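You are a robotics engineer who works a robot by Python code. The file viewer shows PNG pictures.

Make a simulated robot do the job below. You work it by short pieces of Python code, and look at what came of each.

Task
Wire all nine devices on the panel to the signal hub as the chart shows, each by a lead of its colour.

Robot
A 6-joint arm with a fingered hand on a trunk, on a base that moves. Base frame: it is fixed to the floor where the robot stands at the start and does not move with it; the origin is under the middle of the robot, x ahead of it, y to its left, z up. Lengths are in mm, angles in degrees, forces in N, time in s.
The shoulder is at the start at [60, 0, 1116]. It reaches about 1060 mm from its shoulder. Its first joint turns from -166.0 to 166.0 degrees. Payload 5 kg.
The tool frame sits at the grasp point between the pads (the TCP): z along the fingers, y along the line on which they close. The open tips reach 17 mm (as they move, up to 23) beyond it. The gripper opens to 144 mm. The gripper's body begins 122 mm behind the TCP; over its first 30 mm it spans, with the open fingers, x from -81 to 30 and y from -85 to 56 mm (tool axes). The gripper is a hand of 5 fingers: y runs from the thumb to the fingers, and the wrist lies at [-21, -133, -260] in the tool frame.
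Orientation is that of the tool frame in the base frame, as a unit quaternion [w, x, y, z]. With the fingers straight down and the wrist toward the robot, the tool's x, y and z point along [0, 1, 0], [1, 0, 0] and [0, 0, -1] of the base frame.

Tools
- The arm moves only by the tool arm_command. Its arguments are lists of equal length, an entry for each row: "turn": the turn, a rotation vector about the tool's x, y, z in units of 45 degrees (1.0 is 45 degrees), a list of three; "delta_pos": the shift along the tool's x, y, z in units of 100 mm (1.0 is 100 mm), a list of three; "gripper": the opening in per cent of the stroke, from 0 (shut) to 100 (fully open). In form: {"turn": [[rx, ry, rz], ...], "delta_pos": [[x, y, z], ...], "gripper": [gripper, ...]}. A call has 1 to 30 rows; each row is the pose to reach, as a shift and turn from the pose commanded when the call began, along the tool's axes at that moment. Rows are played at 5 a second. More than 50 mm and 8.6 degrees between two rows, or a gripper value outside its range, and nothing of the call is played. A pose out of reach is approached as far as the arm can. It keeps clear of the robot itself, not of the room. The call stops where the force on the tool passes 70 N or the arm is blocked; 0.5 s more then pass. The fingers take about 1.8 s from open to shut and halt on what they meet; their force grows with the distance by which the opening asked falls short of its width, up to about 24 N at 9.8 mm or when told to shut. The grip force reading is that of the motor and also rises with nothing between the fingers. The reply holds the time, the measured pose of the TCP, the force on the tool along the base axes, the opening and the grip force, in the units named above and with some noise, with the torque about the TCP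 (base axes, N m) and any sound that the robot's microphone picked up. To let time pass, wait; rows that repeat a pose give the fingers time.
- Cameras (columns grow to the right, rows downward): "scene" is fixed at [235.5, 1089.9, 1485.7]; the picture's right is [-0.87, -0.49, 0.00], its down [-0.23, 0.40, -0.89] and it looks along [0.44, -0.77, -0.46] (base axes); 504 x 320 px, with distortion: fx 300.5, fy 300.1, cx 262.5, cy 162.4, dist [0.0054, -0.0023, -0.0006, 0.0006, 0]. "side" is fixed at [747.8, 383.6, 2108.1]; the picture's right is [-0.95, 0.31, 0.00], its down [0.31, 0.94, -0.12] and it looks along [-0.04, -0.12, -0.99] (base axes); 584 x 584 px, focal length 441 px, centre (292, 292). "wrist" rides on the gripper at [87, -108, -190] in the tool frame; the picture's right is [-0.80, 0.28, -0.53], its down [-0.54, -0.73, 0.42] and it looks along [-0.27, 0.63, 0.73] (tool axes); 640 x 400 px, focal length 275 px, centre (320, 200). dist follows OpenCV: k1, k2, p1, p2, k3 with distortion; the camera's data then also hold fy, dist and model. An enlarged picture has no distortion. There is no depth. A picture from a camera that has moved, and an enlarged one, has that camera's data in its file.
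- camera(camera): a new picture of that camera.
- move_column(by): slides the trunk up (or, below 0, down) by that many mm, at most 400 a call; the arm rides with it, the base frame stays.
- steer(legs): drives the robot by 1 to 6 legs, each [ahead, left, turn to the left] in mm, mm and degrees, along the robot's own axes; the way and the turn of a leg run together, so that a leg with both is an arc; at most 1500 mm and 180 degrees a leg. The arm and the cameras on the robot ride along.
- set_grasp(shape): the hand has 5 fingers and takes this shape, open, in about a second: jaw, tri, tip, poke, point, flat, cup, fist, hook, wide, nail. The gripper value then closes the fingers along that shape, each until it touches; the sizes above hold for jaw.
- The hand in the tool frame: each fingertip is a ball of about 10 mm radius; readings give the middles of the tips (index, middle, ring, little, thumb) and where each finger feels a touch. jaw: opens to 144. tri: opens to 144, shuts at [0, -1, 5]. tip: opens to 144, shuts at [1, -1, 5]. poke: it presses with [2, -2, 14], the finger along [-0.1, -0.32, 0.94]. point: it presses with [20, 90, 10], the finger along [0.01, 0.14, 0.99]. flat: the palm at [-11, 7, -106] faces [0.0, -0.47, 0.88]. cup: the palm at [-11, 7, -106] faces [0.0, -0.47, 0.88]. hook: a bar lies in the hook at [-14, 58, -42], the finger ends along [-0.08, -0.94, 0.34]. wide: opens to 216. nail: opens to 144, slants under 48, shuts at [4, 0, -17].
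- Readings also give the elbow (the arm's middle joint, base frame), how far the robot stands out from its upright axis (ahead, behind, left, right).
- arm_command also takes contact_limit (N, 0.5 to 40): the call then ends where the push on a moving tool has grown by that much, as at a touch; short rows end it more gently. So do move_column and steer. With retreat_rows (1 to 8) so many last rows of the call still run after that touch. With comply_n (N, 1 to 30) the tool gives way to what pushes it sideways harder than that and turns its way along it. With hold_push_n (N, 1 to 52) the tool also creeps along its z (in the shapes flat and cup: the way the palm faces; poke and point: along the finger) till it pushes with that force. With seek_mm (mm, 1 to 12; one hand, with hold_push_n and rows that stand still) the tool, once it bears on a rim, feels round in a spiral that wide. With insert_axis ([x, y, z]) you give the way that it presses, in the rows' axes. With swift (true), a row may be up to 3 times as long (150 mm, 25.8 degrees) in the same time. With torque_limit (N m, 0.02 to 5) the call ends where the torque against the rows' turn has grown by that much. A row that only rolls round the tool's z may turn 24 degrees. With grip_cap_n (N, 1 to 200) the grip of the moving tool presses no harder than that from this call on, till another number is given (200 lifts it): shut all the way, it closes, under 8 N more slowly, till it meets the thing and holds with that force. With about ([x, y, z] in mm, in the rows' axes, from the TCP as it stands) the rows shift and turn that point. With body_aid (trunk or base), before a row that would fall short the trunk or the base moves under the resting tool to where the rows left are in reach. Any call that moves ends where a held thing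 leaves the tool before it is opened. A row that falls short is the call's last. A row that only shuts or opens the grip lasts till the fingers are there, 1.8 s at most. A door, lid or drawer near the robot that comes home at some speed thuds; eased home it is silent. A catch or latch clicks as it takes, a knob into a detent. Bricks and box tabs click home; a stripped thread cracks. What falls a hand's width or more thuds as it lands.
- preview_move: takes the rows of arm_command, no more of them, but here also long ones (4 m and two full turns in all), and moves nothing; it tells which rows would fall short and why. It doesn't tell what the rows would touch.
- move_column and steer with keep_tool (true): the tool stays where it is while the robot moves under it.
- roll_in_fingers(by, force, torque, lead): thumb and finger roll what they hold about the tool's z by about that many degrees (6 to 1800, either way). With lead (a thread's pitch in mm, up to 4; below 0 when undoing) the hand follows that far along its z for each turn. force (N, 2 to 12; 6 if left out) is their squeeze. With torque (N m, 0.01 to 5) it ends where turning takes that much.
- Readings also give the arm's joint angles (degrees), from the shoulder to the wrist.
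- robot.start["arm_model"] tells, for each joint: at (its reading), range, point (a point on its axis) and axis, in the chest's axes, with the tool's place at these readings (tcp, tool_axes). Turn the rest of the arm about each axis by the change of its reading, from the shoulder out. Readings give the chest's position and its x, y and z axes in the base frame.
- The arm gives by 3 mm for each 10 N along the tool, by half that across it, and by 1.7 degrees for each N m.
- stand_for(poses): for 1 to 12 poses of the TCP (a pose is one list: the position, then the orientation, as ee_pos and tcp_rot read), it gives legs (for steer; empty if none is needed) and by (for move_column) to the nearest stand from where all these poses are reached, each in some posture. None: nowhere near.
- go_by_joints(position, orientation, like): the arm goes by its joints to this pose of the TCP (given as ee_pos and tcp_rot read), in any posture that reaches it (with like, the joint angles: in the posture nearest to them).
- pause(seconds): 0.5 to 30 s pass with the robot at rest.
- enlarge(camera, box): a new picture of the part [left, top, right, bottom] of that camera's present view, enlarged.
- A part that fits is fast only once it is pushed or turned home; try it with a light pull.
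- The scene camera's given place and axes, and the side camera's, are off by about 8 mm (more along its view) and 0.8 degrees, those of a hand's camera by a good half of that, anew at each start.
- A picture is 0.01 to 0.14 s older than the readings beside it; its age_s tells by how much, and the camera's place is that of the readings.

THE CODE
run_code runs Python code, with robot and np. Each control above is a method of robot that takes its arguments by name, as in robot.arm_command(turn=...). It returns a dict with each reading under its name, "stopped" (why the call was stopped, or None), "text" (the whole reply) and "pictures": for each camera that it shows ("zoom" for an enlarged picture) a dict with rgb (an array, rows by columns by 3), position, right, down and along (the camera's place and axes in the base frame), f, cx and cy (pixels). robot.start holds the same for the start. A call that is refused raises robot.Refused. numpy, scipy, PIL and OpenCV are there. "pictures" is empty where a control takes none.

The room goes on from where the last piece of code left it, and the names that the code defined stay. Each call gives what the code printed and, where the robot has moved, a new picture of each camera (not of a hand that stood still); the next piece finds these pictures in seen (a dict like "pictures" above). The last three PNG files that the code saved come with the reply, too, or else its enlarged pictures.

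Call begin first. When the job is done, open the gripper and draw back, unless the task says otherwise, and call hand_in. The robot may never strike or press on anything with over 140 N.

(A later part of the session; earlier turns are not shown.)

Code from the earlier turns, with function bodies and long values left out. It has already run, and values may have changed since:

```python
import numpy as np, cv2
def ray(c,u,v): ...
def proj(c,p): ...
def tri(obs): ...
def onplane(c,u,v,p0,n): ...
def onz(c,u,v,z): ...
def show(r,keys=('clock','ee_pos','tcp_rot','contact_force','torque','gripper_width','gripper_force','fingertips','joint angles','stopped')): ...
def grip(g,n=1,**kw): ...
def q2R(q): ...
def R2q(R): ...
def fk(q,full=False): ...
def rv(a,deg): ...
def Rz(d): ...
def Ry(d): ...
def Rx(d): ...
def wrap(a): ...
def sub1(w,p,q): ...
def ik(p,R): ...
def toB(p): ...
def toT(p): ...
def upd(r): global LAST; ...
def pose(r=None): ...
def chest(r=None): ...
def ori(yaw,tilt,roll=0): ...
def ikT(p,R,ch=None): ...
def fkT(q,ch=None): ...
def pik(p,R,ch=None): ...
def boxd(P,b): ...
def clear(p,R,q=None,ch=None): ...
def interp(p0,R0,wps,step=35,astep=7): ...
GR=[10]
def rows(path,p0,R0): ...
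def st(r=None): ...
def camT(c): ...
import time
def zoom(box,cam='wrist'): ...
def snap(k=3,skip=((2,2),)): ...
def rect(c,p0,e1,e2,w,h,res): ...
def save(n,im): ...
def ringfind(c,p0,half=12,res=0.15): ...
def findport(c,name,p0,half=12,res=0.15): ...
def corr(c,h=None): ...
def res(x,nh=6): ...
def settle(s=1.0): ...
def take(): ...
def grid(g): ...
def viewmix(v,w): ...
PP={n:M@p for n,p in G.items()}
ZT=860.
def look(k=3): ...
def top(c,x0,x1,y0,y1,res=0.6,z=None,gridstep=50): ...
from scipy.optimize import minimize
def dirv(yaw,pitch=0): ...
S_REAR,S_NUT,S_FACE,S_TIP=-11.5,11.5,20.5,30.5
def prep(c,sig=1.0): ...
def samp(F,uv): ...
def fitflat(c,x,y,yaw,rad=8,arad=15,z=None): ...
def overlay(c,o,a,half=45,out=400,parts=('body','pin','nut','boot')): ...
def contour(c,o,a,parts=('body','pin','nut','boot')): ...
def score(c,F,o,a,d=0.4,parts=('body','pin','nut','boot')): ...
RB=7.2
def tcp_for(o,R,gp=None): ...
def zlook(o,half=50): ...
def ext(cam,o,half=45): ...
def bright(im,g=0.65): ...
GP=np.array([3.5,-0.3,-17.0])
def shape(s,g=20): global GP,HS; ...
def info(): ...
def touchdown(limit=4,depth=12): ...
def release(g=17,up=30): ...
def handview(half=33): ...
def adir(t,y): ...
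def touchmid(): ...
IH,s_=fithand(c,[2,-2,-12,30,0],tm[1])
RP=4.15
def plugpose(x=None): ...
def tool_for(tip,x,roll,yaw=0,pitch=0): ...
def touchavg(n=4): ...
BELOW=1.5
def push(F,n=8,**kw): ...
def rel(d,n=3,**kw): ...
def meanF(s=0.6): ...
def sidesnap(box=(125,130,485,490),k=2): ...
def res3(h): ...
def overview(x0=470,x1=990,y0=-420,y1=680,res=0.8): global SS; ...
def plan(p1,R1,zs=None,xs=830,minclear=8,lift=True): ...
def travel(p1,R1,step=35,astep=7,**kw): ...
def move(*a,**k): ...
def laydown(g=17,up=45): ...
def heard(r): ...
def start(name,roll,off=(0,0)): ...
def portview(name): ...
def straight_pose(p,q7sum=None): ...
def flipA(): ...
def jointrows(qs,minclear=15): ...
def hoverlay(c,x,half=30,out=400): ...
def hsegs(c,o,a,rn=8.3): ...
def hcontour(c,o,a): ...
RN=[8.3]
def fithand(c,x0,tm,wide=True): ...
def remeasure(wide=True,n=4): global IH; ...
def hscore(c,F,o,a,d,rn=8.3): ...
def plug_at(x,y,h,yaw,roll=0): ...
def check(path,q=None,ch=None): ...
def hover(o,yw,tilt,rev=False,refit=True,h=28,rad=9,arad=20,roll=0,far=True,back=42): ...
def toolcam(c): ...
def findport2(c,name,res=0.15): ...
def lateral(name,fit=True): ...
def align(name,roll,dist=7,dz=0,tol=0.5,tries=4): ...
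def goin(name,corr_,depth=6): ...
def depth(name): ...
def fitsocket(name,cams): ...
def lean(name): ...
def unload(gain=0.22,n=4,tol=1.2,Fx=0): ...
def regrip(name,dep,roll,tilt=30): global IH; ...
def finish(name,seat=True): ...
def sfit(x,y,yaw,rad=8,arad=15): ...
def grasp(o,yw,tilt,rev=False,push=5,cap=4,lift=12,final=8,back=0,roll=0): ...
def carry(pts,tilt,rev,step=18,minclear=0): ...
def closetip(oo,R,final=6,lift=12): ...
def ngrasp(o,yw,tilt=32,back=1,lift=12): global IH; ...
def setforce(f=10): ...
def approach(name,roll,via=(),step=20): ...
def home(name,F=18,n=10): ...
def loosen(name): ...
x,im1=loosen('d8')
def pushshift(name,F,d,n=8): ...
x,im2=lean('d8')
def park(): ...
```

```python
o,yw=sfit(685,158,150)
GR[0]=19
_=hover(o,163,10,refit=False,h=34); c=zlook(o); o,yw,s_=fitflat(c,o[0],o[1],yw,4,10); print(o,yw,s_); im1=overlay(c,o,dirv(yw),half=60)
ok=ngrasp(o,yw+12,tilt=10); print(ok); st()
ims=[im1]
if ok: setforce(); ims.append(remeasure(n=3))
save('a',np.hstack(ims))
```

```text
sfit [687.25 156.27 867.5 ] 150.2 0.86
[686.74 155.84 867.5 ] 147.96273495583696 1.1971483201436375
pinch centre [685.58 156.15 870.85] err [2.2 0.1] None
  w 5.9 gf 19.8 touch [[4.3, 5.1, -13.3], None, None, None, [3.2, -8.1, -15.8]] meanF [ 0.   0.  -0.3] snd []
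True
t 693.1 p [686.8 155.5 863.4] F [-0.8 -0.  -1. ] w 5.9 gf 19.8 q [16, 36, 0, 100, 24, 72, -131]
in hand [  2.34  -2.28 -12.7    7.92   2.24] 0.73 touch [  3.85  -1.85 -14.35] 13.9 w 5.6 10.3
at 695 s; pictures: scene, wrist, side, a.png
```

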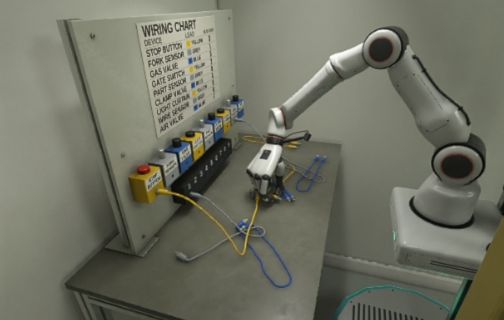

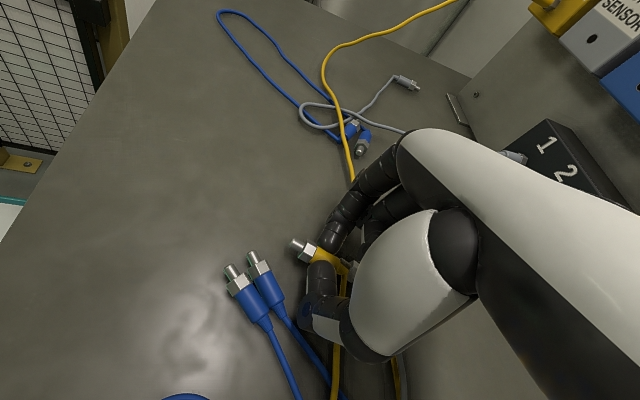

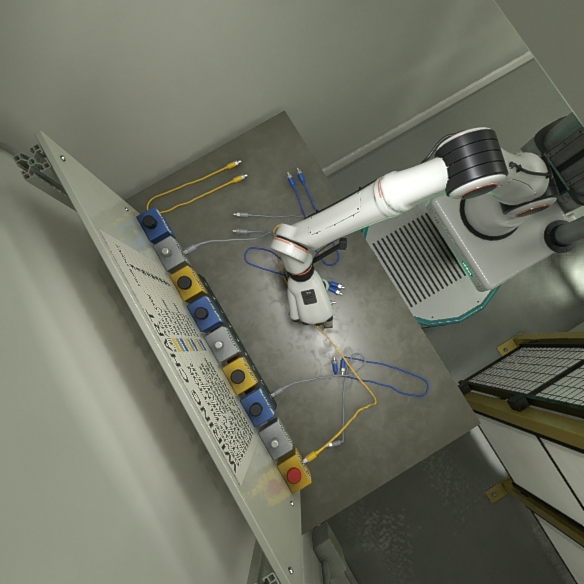

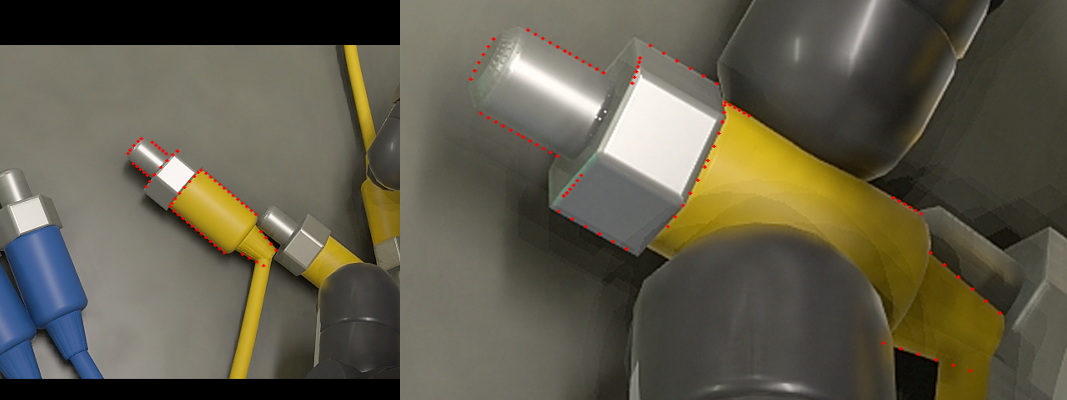

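```python
def repitch(tilt=33):
    "plug low over the table: rest it there, tilt the hand about the pinch, lift again"
    global IH
    touchdown(2.5,25); settle(0.3); p,R=pose(); pc=p+R@GP; x=R[:,0]; yw=np.degrees(np.arctan2(x[1],x[0])); print(' rested',pc,round(yw))
    upd(grip(0,2,grip_cap_n=2.5))
    R1=ori(yw,tilt); t0=np.degrees(np.arcsin(x[2])); n=int(max(3,abs(tilt-t0)/3))
    path=[(tcp_for(pc+[0,0,0.5*(i+1)/n],ori(yw,t0+(tilt-t0)*(i+1)/n)),ori(yw,t0+(tilt-t0)*(i+1)/n)) for i in range(n)]
    r=upd(robot.arm_command(**rows(path,p,R),gripper=[0]*n)); info()
    p,Rm=pose(); upd(grip(0,4,grip_cap_n=5,hold_push_n=3,insert_axis=(Rm.T@[0,0,-1]).tolist()))
    p,Rm=pose(); move([(p+[0,0,12],Rm)],step=4,force=True)
    for f in (8,11): upd(grip(0,2,grip_cap_n=f))
    IH[3]=tilt-3; setforce(); return remeasure(n=3)
p,R=pose()
move([(p+[0,0,70],R),plug_at(720,210,100,100),plug_at(800,235,70,45),plug_at(830,235,35,35),plug_at(830,235,20,35)],step=18,astep=5); st(); info()
im=repitch(); save('a',im)
```

```text
t 702.9 p [831.9 231.  867.4] F [ 0.2 -0.3  0.5] w 5.8 gf 10.1 q [-15, 35, 0, 100, -68, 43, 103]
  w 5.8 gf 10.1 touch [[3.6, 5.2, -12.9], None, None, None, [3.3, -8.0, -15.0]] meanF None snd []
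Traceback (most recent call last):
  File "code93", line 16, in <module>
    im=repitch(); save('a',im)
  File "code93", line 5, in repitch
    touchdown(2.5,25); settle(0.3); p,R=pose(); pc=p+R@GP; x=R[:,0]; yw=np.degrees(np.arctan2(x[1],x[0])); print(' rested',pc,round(yw))
                       ~~~~~~^^^^^
  File "code18", line 2, in settle
    def settle(s=1.0): return upd(robot.pause(seconds=s))
                                  ~~~~~~~~~~~^^^^^^^^^^^
Refused: 0.3 is not a number from 0.5 to 30
at 706 s; pictures: scene, wrist, side
```

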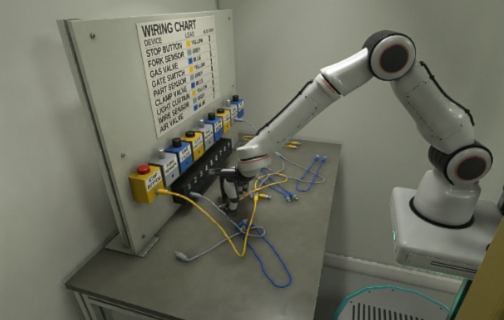

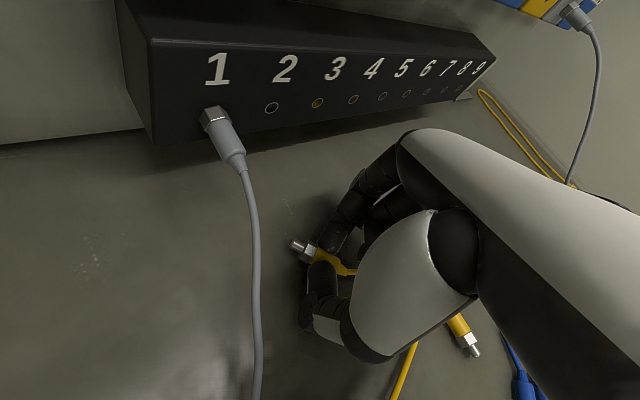

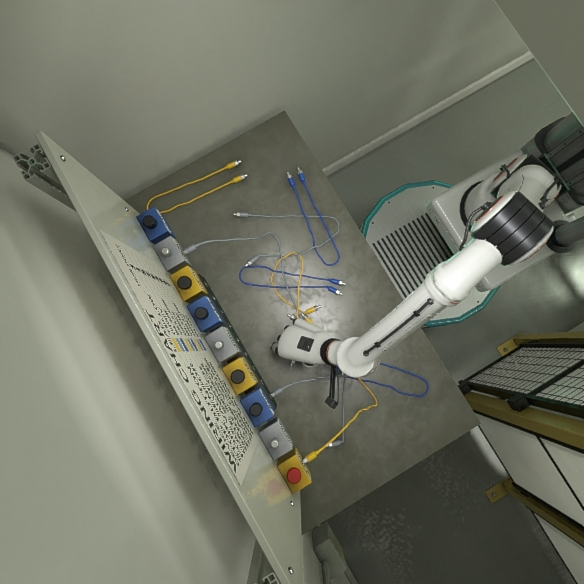

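```python
_settle=settle
def settle(s=1.0): return _settle(max(0.5,s))
move([plug_at(835,233,18,30),plug_at(850,230,18,15)],step=8,astep=5,minclear=-3)
im=repitch(); st(); save('a',im)
```

```text
rested [849.67 224.43 872.52] 18
  w 7.5 gf 3.2 touch [[4.4, 5.9, -12.6], None, None, None, [2.9, -9.2, -14.9]] meanF None snd []
in hand [  0.6   -2.13 -12.73  22.9    0.87] 0.69 touch [  3.45  -1.6  -14.1 ] 13.8 w 5.7 10.8
t 718.7 p [856.2 227.  868.8] F [ 0.2 -1.6  1.1] w 5.7 gf 10.8 q [-17, 35, 0, 108, -97, 43, 162]
at 719 s; pictures: scene, wrist, side, a.png
```

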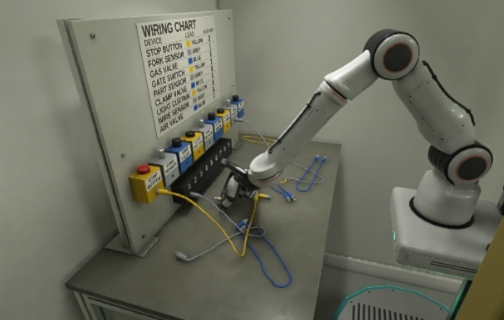

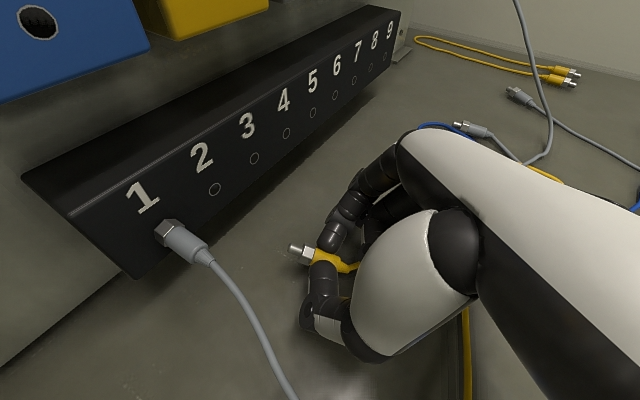

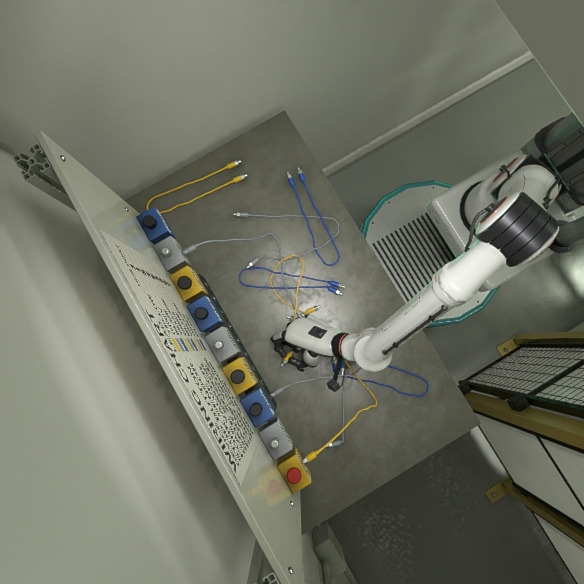

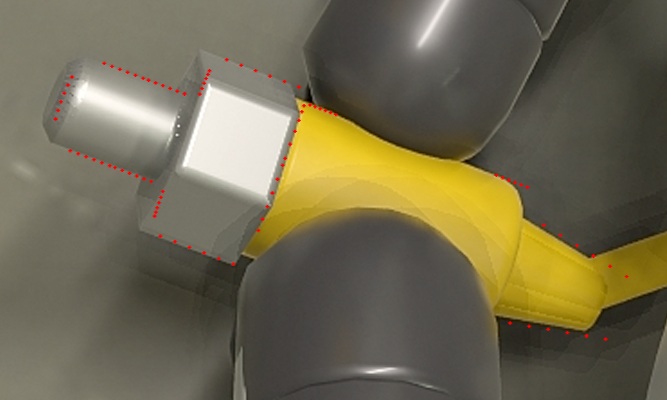

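```python
def reseat(tilt=33,g=12):
    global IH
    touchdown(2.5,25); settle(0.5); p,R=pose(); pc=p+R@GP; x=R[:,0]; yw=np.degrees(np.arctan2(x[1],x[0])); print(' rested',pc,round(yw))
    t0=np.degrees(np.arcsin(x[2]))
    if abs(t0-tilt)>2:
        upd(grip(0,2,grip_cap_n=2.5)); n=int(max(3,abs(tilt-t0)/3))
        path=[(tcp_for(pc+[0,0,0.5*(i+1)/n],ori(yw,t0+(tilt-t0)*(i+1)/n)),ori(yw,t0+(tilt-t0)*(i+1)/n)) for i in range(n)]
        upd(robot.arm_command(**rows(path,p,R),gripper=[0]*n))
    upd(grip(g,2,grip_cap_n=5))
    p,Rm=pose(); upd(grip(0,5,grip_cap_n=5,hold_push_n=4,insert_axis=(Rm.T@[0,0,-1]).tolist()))
    p,Rm=pose(); move([(p+[0,0,12],Rm)],step=4,force=True)
    for f in (8,11): upd(grip(0,2,grip_cap_n=f))
    IH[3]=tilt; setforce(); return remeasure(n=3)
im=reseat(); st(); save('a',im)
```

```text
rested [850.12 225.98 874.61] 18
in hand [-0.23  0.65 -7.12 41.7  -3.11] 0.77 touch [ 0.1  -0.15 -7.95] 13.7 w 7.5 9.7
t 731.6 p [856.3 227.3 865.5] F [-0.4 -0.1 -0.1] w 7.5 gf 9.7 q [-16, 36, 0, 108, -97, 42, 163]
at 732 s; pictures: scene, wrist, side, a.png
```

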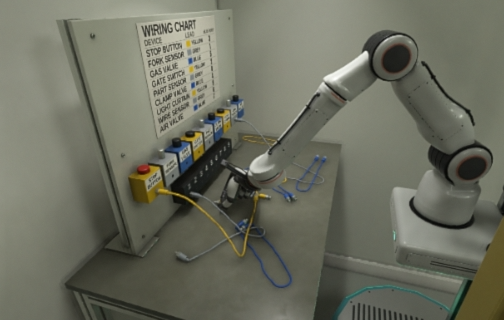

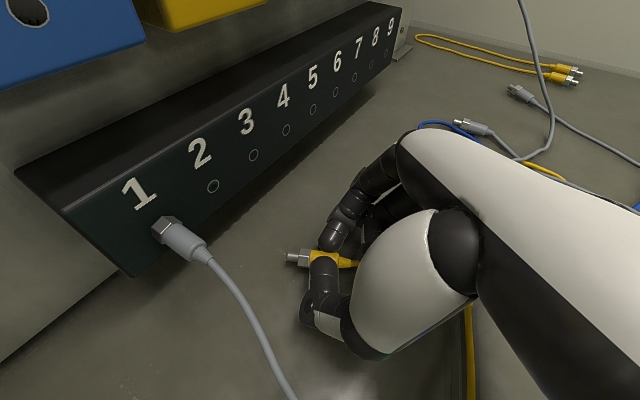

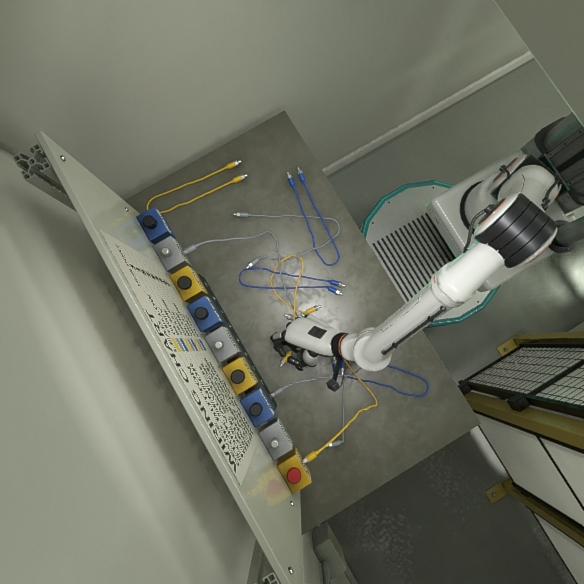

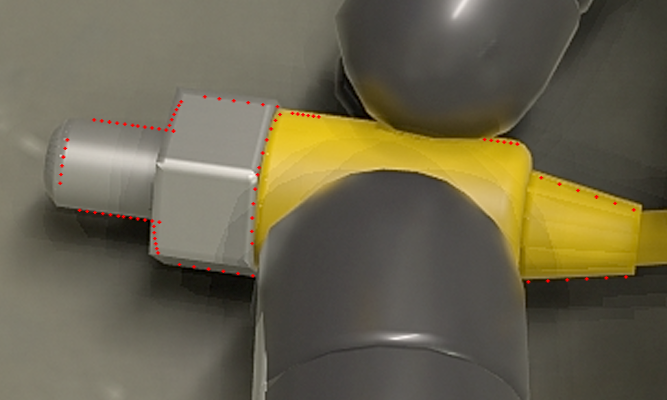

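```python
def relook(q,yaw,tilt=32,arad=45,rad=14):
    "after laying a plug down: look from behind and refit over a wide range"
    p,R=pose(); x=R[:,0].copy(); x[2]=0; x/=np.linalg.norm(x)
    move([(p-x*42,R)],step=15,minclear=-3); settle(0.8)
    c=zlook(q,60); o,yw,s_=fitflat(c,q[0],q[1],yaw,rad,arad); print('refit',o,round(yw,1),round(s_,2)); return o,yw,overlay(c,o,dirv(yw),half=55)
q=laydown(20,24)
o,yw,im1=relook(q,25); save('a',im1)
```

```text
laid at [850.6  226.28 877.01]
refit [838.56 223.44 867.5 ] 47.3 1.26
at 741 s; pictures: scene, wrist, side, a.png
```

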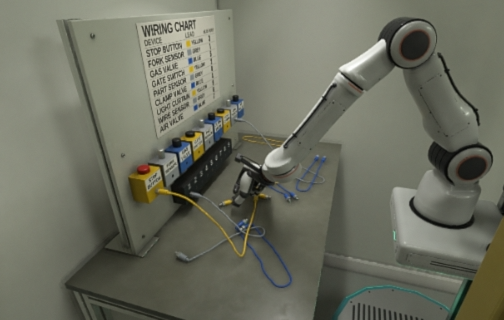

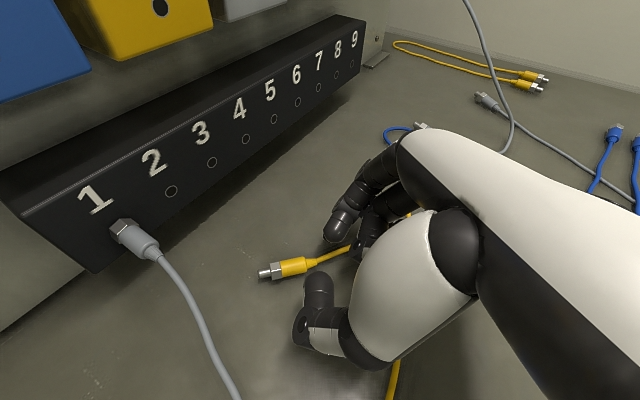

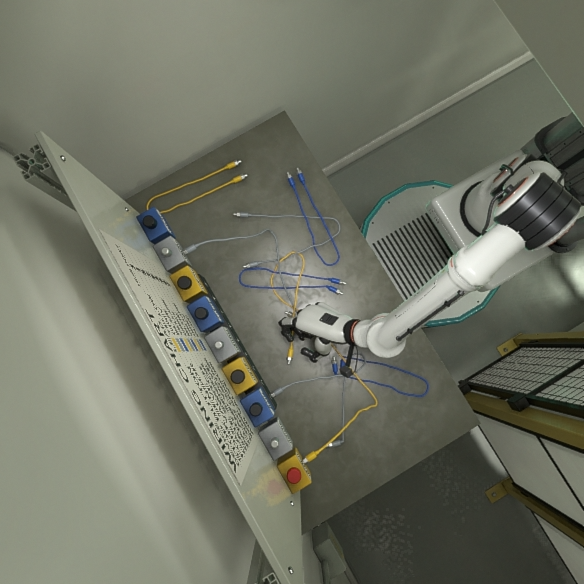

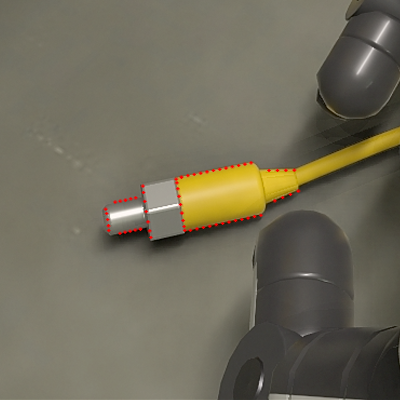

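```python
for y_ in (30,35,40,47): print(y_,pik(tcp_for([o[0],o[1],ZT+12],ori(y_,31)),ori(y_,31)))
ok=ngrasp(o,37,tilt=31); print(ok); st()
if ok: setforce(); save('a',remeasure(n=3))
```

```text
30 [([-12, 33, 114, -112, 31, 170], 2), ([-12, 33, 114, 84, -31, 6], 33)]
35 [([-10, 33, 115, -121, 27, 175], -3), ([-10, 33, 115, 73, -27, 9], 32)]
40 [([-8, 32, 115, -131, 24, -178], -6), ([-8, 32, 115, 61, -24, 14], 32)]
47 [([-5, 32, 116, -149, 20, -165], 7), ([-5, 32, 116, 40, -20, 25], 31)]
Traceback (most recent call last):
  File "code97", line 3, in <module>
    ok=ngrasp(o,37,tilt=31); print(ok); st()
  File "code85", line 6, in ngrasp
    move([(tcp_for([o[0],o[1],ZT+34],R),R)],step=12,minclear=-5); settle(0.5)
    ~~~~^^^^^^^^^^^^^^^^^^^^^^^^^^^^^^^^^^^^^^^^^^^^^^^^^^^^^^^^
  File "code48", line 36, in move
    with contextlib.redirect_stdout(f): r=_move(*a,**k)
                                          ~~~~~^^^^^^^^
  File "code10", line 41, in move
    if not force and (not c['ok'] or c['clear'][0]<minclear): raise RuntimeError(str(c))
                                                              ^^^^^^^^^^^^^^^^^^^^^^^^^^
RuntimeError: {'ok': False, 'margin': 0, 'jump': 8, 'q6': 25, 'clear': (25.0, 'table', 3), 'q': array([ -10.,   30.,    0.,  116., -119.,   25.,  172.])}
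at 741 s; pictures: none, as the robot has not moved
```

```python
c0,C0=chest()
tests=[([838,223,855],ori(40,31)),([750,150,855],ori(0,31)),([750,150,855],ori(60,31)),([700,150,855],ori(100,10)),([640,130,855],ori(130,10)),([780,-145,855],ori(-30,31)),([780,-145,855],ori(20,31)),([570,-200,855],ori(80,5)),([850,480,855],ori(-10,31))]+[tool_for(PP[n]+[12,0,0],np.array([1,-2,-13,28,0.]),ro) for n,ro in (('h2',28),('h9',28),('d2',15),('d9',15))]
for p,R in tests:
    print(np.round(p),*[[x for x in pik(p,R,(c0+[0,0,dz],C0)) if x[0][4]>0] for dz in (0,-100,-180)])
```

```text
[838 223 855] [([-8, 32, 117, -133, 24, -176], -4)] [([-8, 20, 116, -97, 19, 148], 24)] [([-8, 12, 114, -65, 22, 114], 33)]
[750 150 855] [([-16, 29, 121, -93, 52, 170], 2)] [([-16, 16, 121, -83, 56, 151], 21)] [([-16, 8, 118, -76, 62, 137], 29)]
[750 150 855] [([11, 25, 130, 142, 27, -124], 17)] [([11, 10, 130, 112, 15, -86], 17)] [([11, 1, 126, 58, 16, -32], 21)]
[700 150 855] [([14, 21, 126, 81, 26, -108], 21)] [([14, 9, 124, 50, 31, -77], 23)] [([14, 2, 119, 32, 40, -62], 28)]
[640 130 855] [([22, 24, 122, 49, 50, -123], 25)] [([22, 12, 120, 35, 59, -110], 27)] [([22, 5, 116, 26, 68, -103], 31)]
[ 780 -145  855] [([12, 41, 99, -83, 57, 155], 17)] [([12, 31, 99, -77, 62, 141], 31)] [([12, 25, 96, -74, 68, 130], 42)]
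[ 780 -145  855] [([29, 33, 114, -166, 17, -152], -2)] [([29, 21, 114, -114, 5, 161], 11)] [([29, 14, 111, -30, 11, 73], 36)]
[ 570 -200  855] [([56, 26, 117, 60, 36, -113], 30)] [([56, 15, 116, 41, 44, -95], 31)] [([56, 8, 111, 30, 52, -86], 36)]
[850 480 855] [([-41, 67, 49, -76, 99, 134], 38)] [([-41, 59, 49, -79, 107, 125], 47)] [([-41, 56, 44, -83, 116, 115], 42)]
[921. 253. 919.] [([-10, 39, 84, -36, 45, 120], 52)] [([-10, 32, 80, -35, 57, 110], 62)] [([-10, 29, 73, -36, 69, 103], 69)]
[921. -41. 919.] [([17, 42, 79, -18, 40, 83], 68)] [([17, 36, 74, -20, 53, 77], 72)] [([17, 33, 67, -23, 65, 72], 65)]
[ 921.  370. 1033.] [([-25, 41, 65, -57, 78, 117], 55)] [([-25, 40, 53, -60, 92, 104], 51)] [([-25, 44, 36, -66, 108, 90], 34)]
[ 921. -203. 1033.] [([26, 43, 61, -30, 52, 71], 59)] [([26, 42, 49, -32, 68, 62], 47)] [([26, 48, 28, -37, 86, 52], 26)]
at 741 s; pictures: none, as the robot has not moved
```

```python
p,R=pose(); move([(p+[0,0,25],R)],minclear=-3)
r=upd(robot.move_column(by=-130,keep_tool=True)); print(r['stopped']); settle(1); st(); print(chest()[0])
o,yw,im1=hover(o,42,32,far=False,rad=5,arad=15)
ok=ngrasp(o,yw-6,tilt=31); print(ok); st()
ims=[im1]
if ok: setforce(); ims.append(remeasure(n=3))
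save('a',np.hstack(ims))
```

```text
None
t 744.9 p [816.1 214.9 908.7] F [ 0.3  0.8 -0.8] w 30.2 gf 0.0 q [-16, 13, 0, 113, -77, 48, 134]
[110.8  166.59 987.6 ]
fit [838.07 222.24 867.5 ] 47.6 1.29
pinch centre [839.1  221.11 872.81] err [ 1.01 -1.53] [[-3.1, 18.3, -7.0], None, None, None, None]
  w 5.9 gf 8.9 touch [[3.2, 4.8, -12.6], None, None, None, [5.3, -10.0, -12.1]] meanF [-0.2 -0.1 -0.1] snd []
True
t 760.3 p [842.7 226.3 864.9] F [-0.  -0.5 -0.5] w 5.9 gf 8.9 q [-8, 16, 0, 115, -80, 18, 130]
in hand [ -0.53  -2.28 -13.27  36.34   1.82] 0.75 touch [  3.85  -2.2  -12.35] 14.2 w 5.9 9.4
at 762 s; pictures: scene, wrist, side, a.png
```

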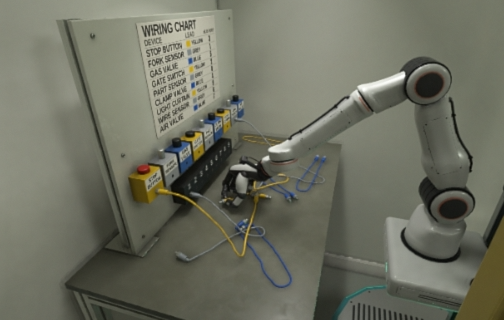

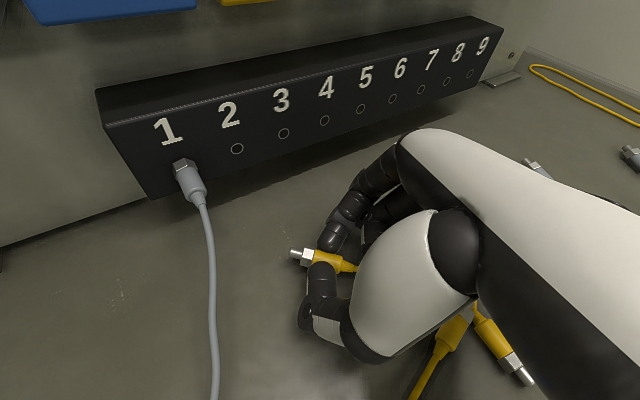

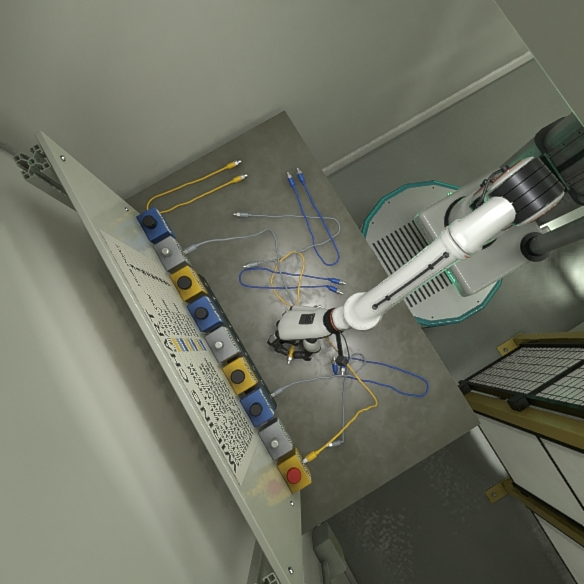

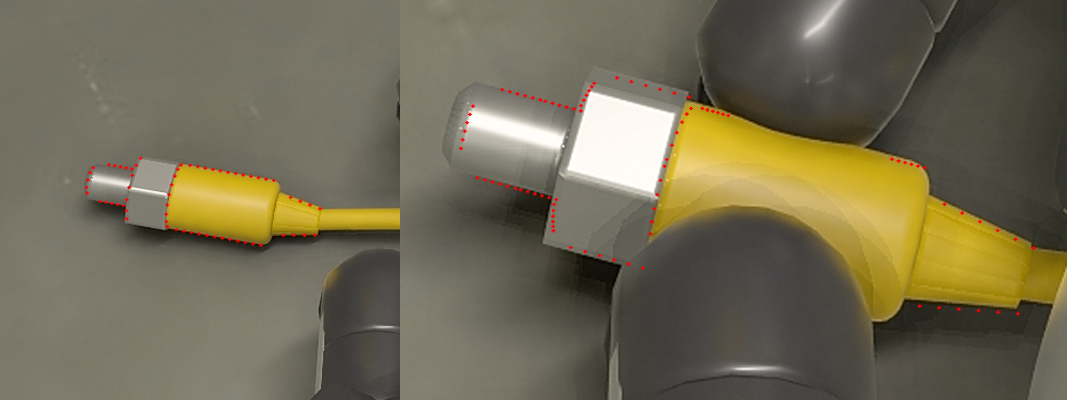

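```python
HROLL=32
p,R=pose()
approach('h2',HROLL,via=[(p+[-5,-10,30],R),plug_at(830,205,90,10,HROLL)])
cr,im=align('h2',HROLL)
d,F=goin('h2',cr,depth=7); info()
x,im2=lean('h2')
save('a',np.hstack([im,im2]))
```

```text
in hand [ -0.77  -2.55 -13.93  33.53  -2.93] 0.66 touch [  3.  -2. -14.] 14.4 w 4.9 8.7
in hand [ -0.96  -2.57 -14.27  36.98  -1.22] 0.66 touch [  2.7   -2.05 -14.2 ] 12.7 w 4.9 9.3
 lateral 0.12 along [-0.    1.    0.08] score 0.79 port seen [ 0.   -0.49  1.11] tip [-5.52 -0.15 -1.66] dir [ 1.    0.01 -0.06]
in hand [ -1.02  -2.6  -14.07  36.53  -0.9 ] 0.63 touch [  2.95  -1.7  -13.9 ] 13.6 w 4.9 9.4
 lateral 0.46 along [-0.    1.    0.07] score 0.79 port seen [ 0.   -0.93  3.19] tip [-6.43 -0.28  0.36] dir [ 1.   -0.01 -0.  ]
after [ 0.74 -1.21 -1.24] F [-2.82 -0.08 -1.36] stopped []
  w 4.3 gf 19.8 touch [[4.5, 5.5, -12.5], None, None, None, [4.1, -9.4, -12.1]] meanF [-2.8 -0.1 -1.4] snd []
 in socket: depth,yaw,pitch [ 9.93 -1.8   6.03] 1.1
at 775 s; pictures: scene, wrist, side, a.png
```

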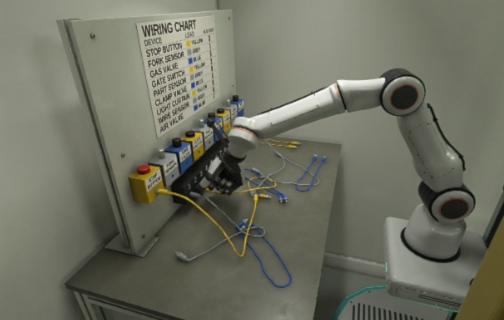

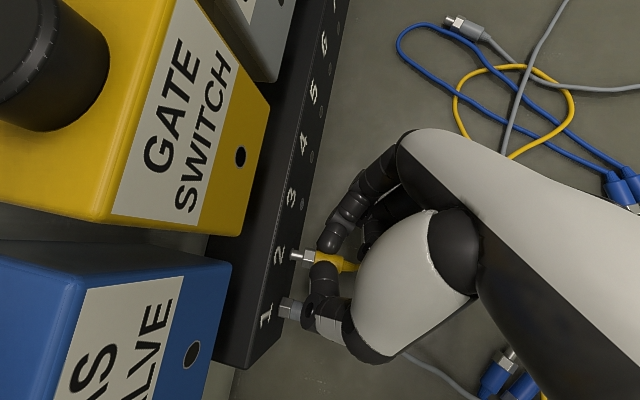

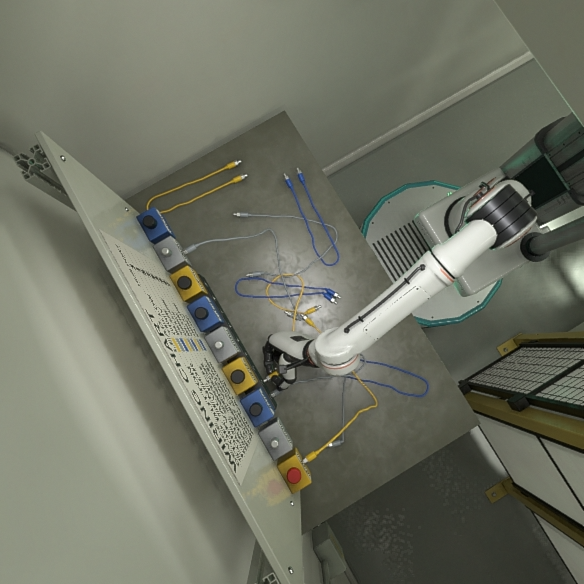

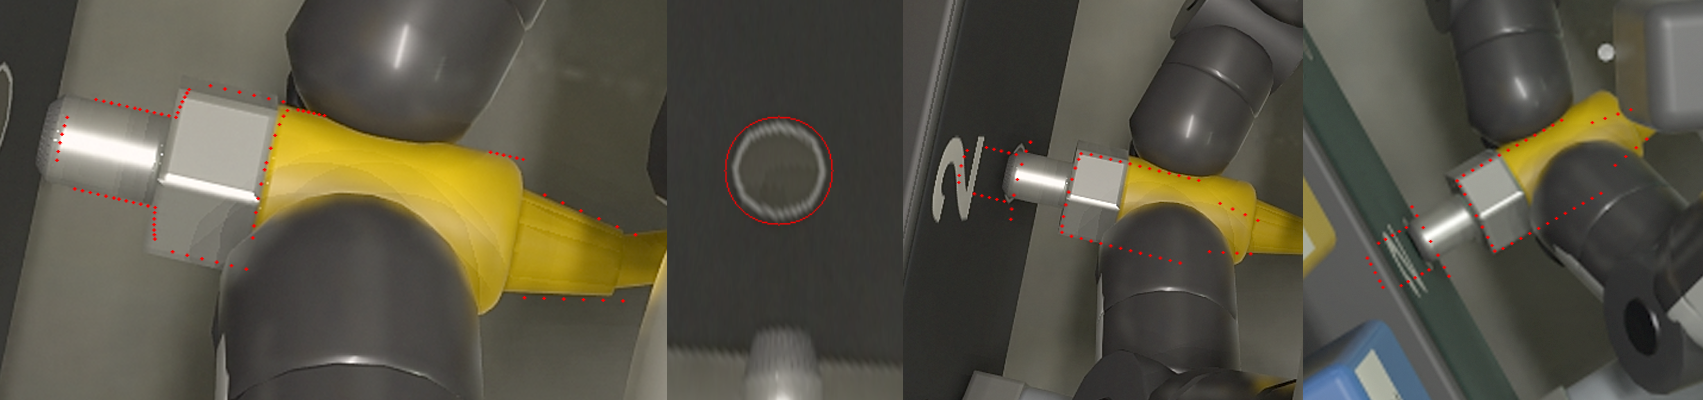

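```python
def retry(name,roll,dz):
    rel([-7,0,0],2); setforce()
    cr,im=align(name,roll,dz=dz); d,F=goin(name,cr,depth=7); info(); return d,F,im
d,F,im=retry('h2',HROLL,-1.7)
save('a',np.hstack([im,portview('h2')]))
```

```text
in hand [ -1.2   -2.3  -12.54  33.77  -2.72] 0.62 touch [  2.9   -2.15 -12.65] 12.7 w 3.8 9.1
 lateral -0.25 along [-0.    1.    0.08] score 0.83 port seen [ 0.   -0.16  0.84] tip [-6.04 -0.31 -0.44] dir [1.   0.   0.05]
after [ 1.64  0.07 -2.54] F [-2.44 -0.35 -1.52] stopped []
  w 2.8 gf 9.3 touch [[3.1, 4.0, -11.5], None, None, None, [3.0, -9.3, -11.3]] meanF [-2.4 -0.4 -1.5] snd []
at 781 s; pictures: scene, wrist, side, a.png
```

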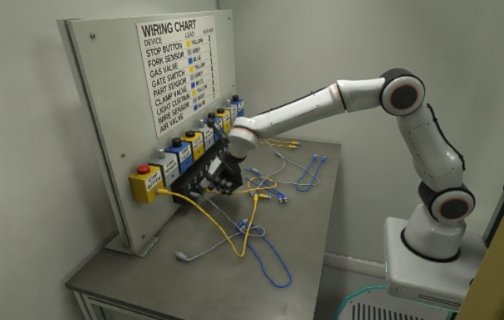

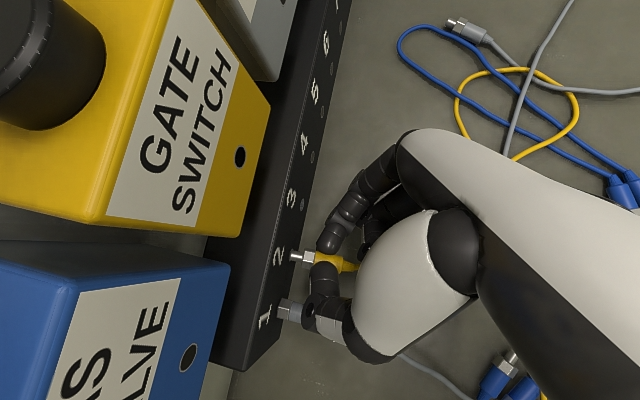

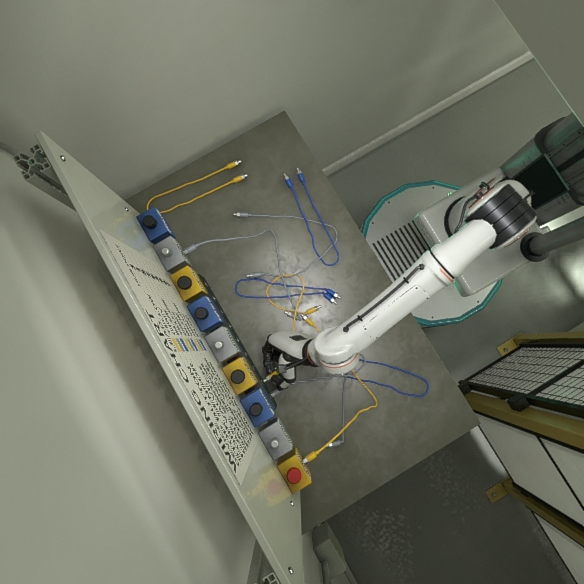

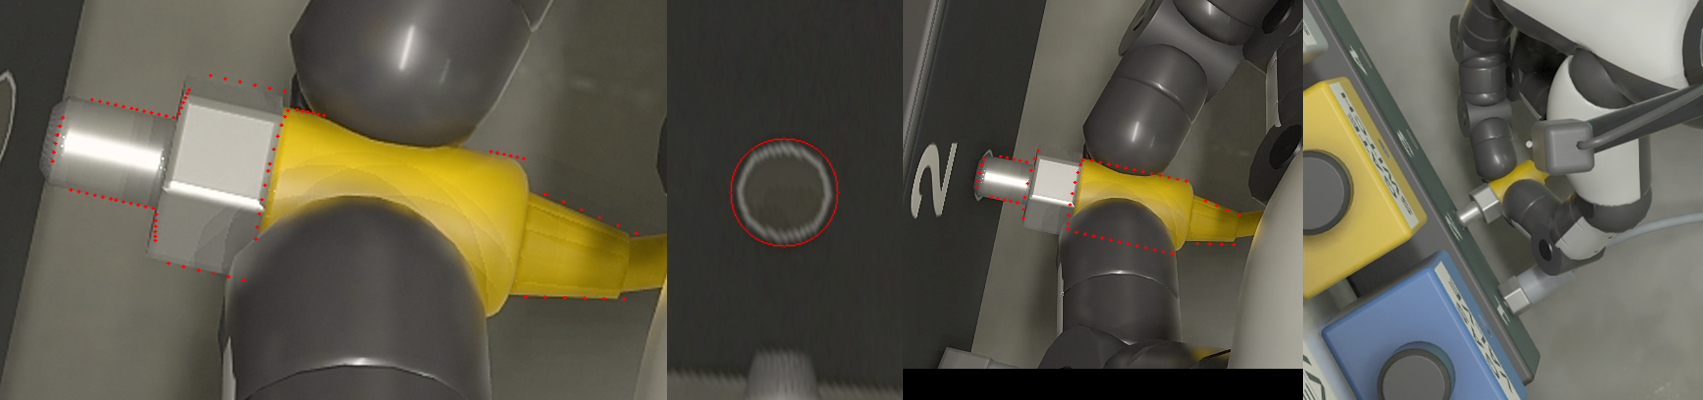

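```python
c=handview(); save('a',hoverlay(c,IH,out=1400)); print(c['f'],c['position'],IH)
v_=c['position']-IH[:3]; v_/=np.linalg.norm(v_); print(v_,adir(*IH[3:])@v_)
```

```text
1363.2 [  92.47 -106.07 -191.14] [ -1.2   -2.3  -12.54  33.77  -2.72]
[ 0.41 -0.46 -0.79] -0.07255616678341138
at 781 s; pictures: a.png
```

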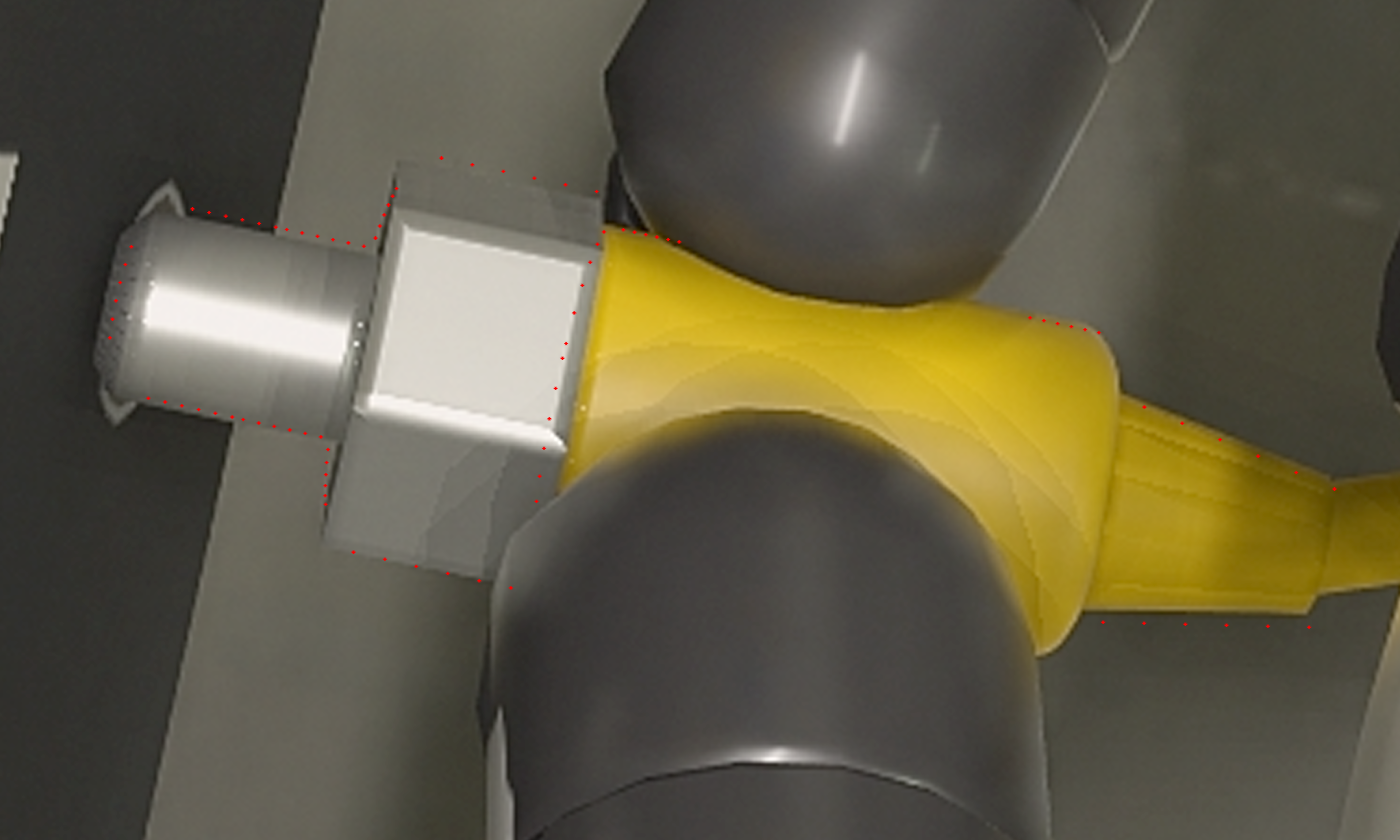

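```python
def bscore(c,F,o,a,d):
    "colour edge between nut and body, and its bend"
    oo=o+a*S_NUT; v=c['position']-oo; v/=np.linalg.norm(v); n=np.cross(a,v); n/=np.linalg.norm(n)
    if n[1]<0: n=-n
    u=v-a*(a@v); u/=np.linalg.norm(u); nn=np.linspace(-3.5,6.8,16)[:,None]
    r=7.9 if a@v>0 else 7.25
    P=oo+n*nn+u*np.sqrt(r*r-nn*nn)
    ref=(samp(F,proj(c,P-a*2.2))-samp(F,proj(c,P+a*3)))[:,1:].mean(0); k=np.linalg.norm(ref)
    g=(samp(F,proj(c,P-a*d))-samp(F,proj(c,P+a*d)))[:,1:]@ref/(k*k+0.01)
    return float(np.clip(g,-0.5,1.0).mean())*k/(k+0.06)
def hsegs(c,o,a,rn=8.3):
    v=c['position']-o; v/=np.linalg.norm(v); n=np.cross(a,v); n/=np.linalg.norm(n)
    if n[1]<0: n=-n
    u=v-a*(a@v); u/=np.linalg.norm(u); S=[]; t=np.linspace(0,1,6)[:,None]
    def side(s0,s1,r0,r1,w,sgs=(1,-1)):
        for sg in sgs: S.append((o+a*(s0+(s1-s0)*t)+sg*n*(r0+(r1-r0)*t),n,w))
    def arc(s,r,w,l0,l1):
        th=np.radians(l0+(l1-l0)*t); S.append((o+a*s+r*(n*np.sin(th)+u*np.cos(th)),a,w))
    side(8.5,11,RB,RB,0.5,(1,)); side(-10,-7,RB,RB,0.5,(1,)); side(-20,-12.5,3.0,4.45,1); side(22.5,26,RP,RP,0.8); side(26.5,30.3,RP,RP,1); side(12.5,19.5,rn,rn,1)
    arc(S_NUT,7.6,0.2,-25,15); arc(S_NUT,7.6,0.2,20,65); arc(21.2,8.0,0.3,-70,-40); arc(21.2,8.0,0.3,40,70)
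    tt=-2+4*t; S.append((o+a*(32.9-0.03*tt*tt)+n*tt,a,0.3))
    return np.array([s[0] for s in S]),np.array([s[1] for s in S])[:,None],np.array([s[2] for s in S])
def fithand(c,x0,tm,wide=True):
    px=c['f']/225
    def cost(x,F,d):
        a=adir(x[3],x[4]); dn=np.array([-a[2],0,a[0]]); e=x[:3]-tm; e=e-a*(a@e)
        return -hscore(c,F,x[:3],a,d,8.15+0.55*np.tanh(x[5]))-0.35*bscore(c,F,x[:3],a,d)+0.008*(e[1]/1.0)**2+0.008*((e@dn-BELOW)/1.0)**2+0.002*(x[4]/3)**2
    F=prep(c,0.6*px); cand=[]
    for dt in (np.arange(-28,29,4) if wide else (-9,-6,-3,0,3,6)):
        t=x0[3]+dt; a=adir(t,0); dn=np.array([-a[2],0,a[0]])
        for ds in np.arange(-8,7,1.5):
            for dz in (-3,-1.5,0,1.5,3):
                x=np.r_[tm+a*ds+dn*(BELOW+dz),t,0,0]; cand.append((cost(x,F,0.8),x))
    cand.sort(key=lambda t:t[0]); F2=prep(c,0.15*px); best=None
    for k,(_,x) in enumerate(cand[:6]):
        sg=(0,1,-1)[k%3]; x=x+np.array([0,0,0,6*sg,3.5*sg,0])
        for FF,d in ((F,0.7),(F2,0.3),(F2,0.25)):
            so=minimize(cost,x,args=(FF,d),method='Nelder-Mead',options=dict(initial_simplex=np.vstack([x,x+np.diag([.6,.6,.6,2.5,2.5,.7])+np.outer([0,0,0,1,0,0],[0,0,0,0,1.5,0])]),xatol=.04,fatol=2e-4)); x=so.x
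        if best is None or so.fun<best.fun: best=so
    RN[0]=8.15+0.55*np.tanh(best.x[5])
    return best.x[:5],-best.fun
S_TIP=32.5
tm=np.array([3.05,-2.4,-11.6]); t0=time.time()
x,s_=fithand(c,IH,tm); print(x,s_,time.time()-t0); print(plugpose(x)[0]-PP['h2'],plugpose(x)[1])
save('a',hoverlay(c,x,out=1100))
```

```text
[ -2.07  -2.07 -12.88  34.49  -3.31] 0.96680649773409 3.720304489135742
[ 1.43  0.52 -2.99] [1.   0.02 0.05]
at 781 s; pictures: a.png
```

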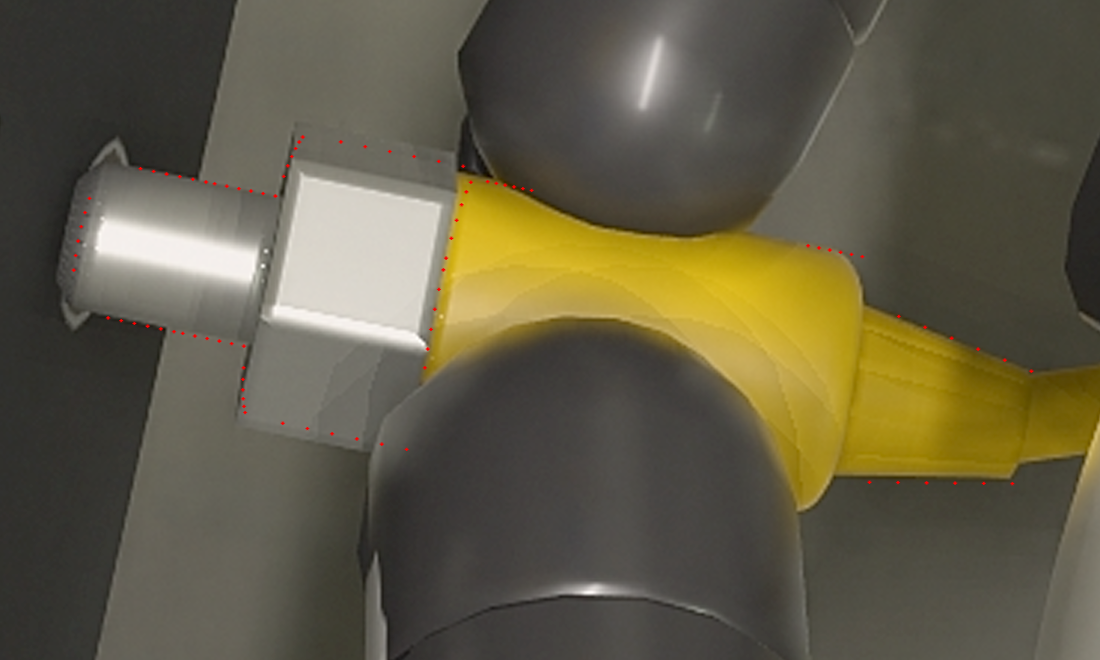

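```python
px=c['f']/225; F2=prep(c,0.15*px)
def frame(c,o,a):
    v=c['position']-o; v/=np.linalg.norm(v); n=np.cross(a,v); n/=np.linalg.norm(n); n=n*np.sign(n[1]); a0=a-v*(a@v); a0/=np.linalg.norm(a0); return v,n,a0
o0=x[:3].copy(); v_,n_,a0=frame(c,o0,adir(*x[3:]))
for phi in (-10,-5,0,5,10,15):
    def geo(t): a=np.cos(np.radians(phi))*(a0*np.cos(np.radians(t[2]))+n_*np.sin(np.radians(t[2])))+np.sin(np.radians(phi))*v_; return o0+a0*t[0]+n_*t[1]+v_*t[3],a
    f=lambda t:-hscore(c,F2,*geo(t),0.3,8.15+0.55*np.tanh(t[4]))-0.35*bscore(c,F2,*geo(t),0.3)+0.008*t[3]**2
    b=min((minimize(f,t0_,method='Nelder-Mead',options=dict(initial_simplex=np.vstack([t0_,t0_+np.diag([.5,.4,1,1,.7])]))) for t0_ in (np.zeros(5),np.array([.7,0,0,0,0]),np.array([1.4,0,0,0,0]))),key=lambda s:s.fun)
    oo,aa=geo(b.x); print(phi,b.x,round(hscore(c,F2,oo,aa,0.3,8.15+0.55*np.tanh(b.x[4])),3),round(bscore(c,F2,oo,aa,0.3),3),'pitch',np.degrees(np.arctan2(aa[2],aa[0])).round(1),'yaw',np.degrees(np.arcsin(aa[1])).round(1))
im=rect(c,o0+a0*6,-a0,-n_,66,24,0.05); im=bright(im).copy()
for s in range(-25,40,5): cv2.line(im,(int((33+6-s)/0.05),0),(int((33+6-s)/0.05),15),(255,0,0),1); cv2.putText(im,str(s),(int((39-s)/0.05)-8,30),0,0.45,(255,255,255),1)
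save('a',im)
```

```text
-10 [-0.34  0.07  0.01 -0.08  0.47] 0.697 0.787 pitch 39.5 yaw -0.6
-5 [ 0.02  0.09  0.01 -0.38  0.4 ] 0.703 0.88 pitch 35.1 yaw -3.0
0 [ 0.53  0.08  0.01 -0.4   0.29] 0.717 0.938 pitch 30.7 yaw -5.3
5 [ 1.11  0.01  0.11 -0.17  0.26] 0.69 0.958 pitch 26.2 yaw -7.5
10 [ 1.78  0.12 -0.05 -0.1   0.12] 0.682 0.94 pitch 21.7 yaw -9.9
15 [ 1.57  0.08 -0.14 -0.22 -0.01] 0.677 -0.046 pitch 17.2 yaw -12.1
at 781 s; pictures: a.png
```

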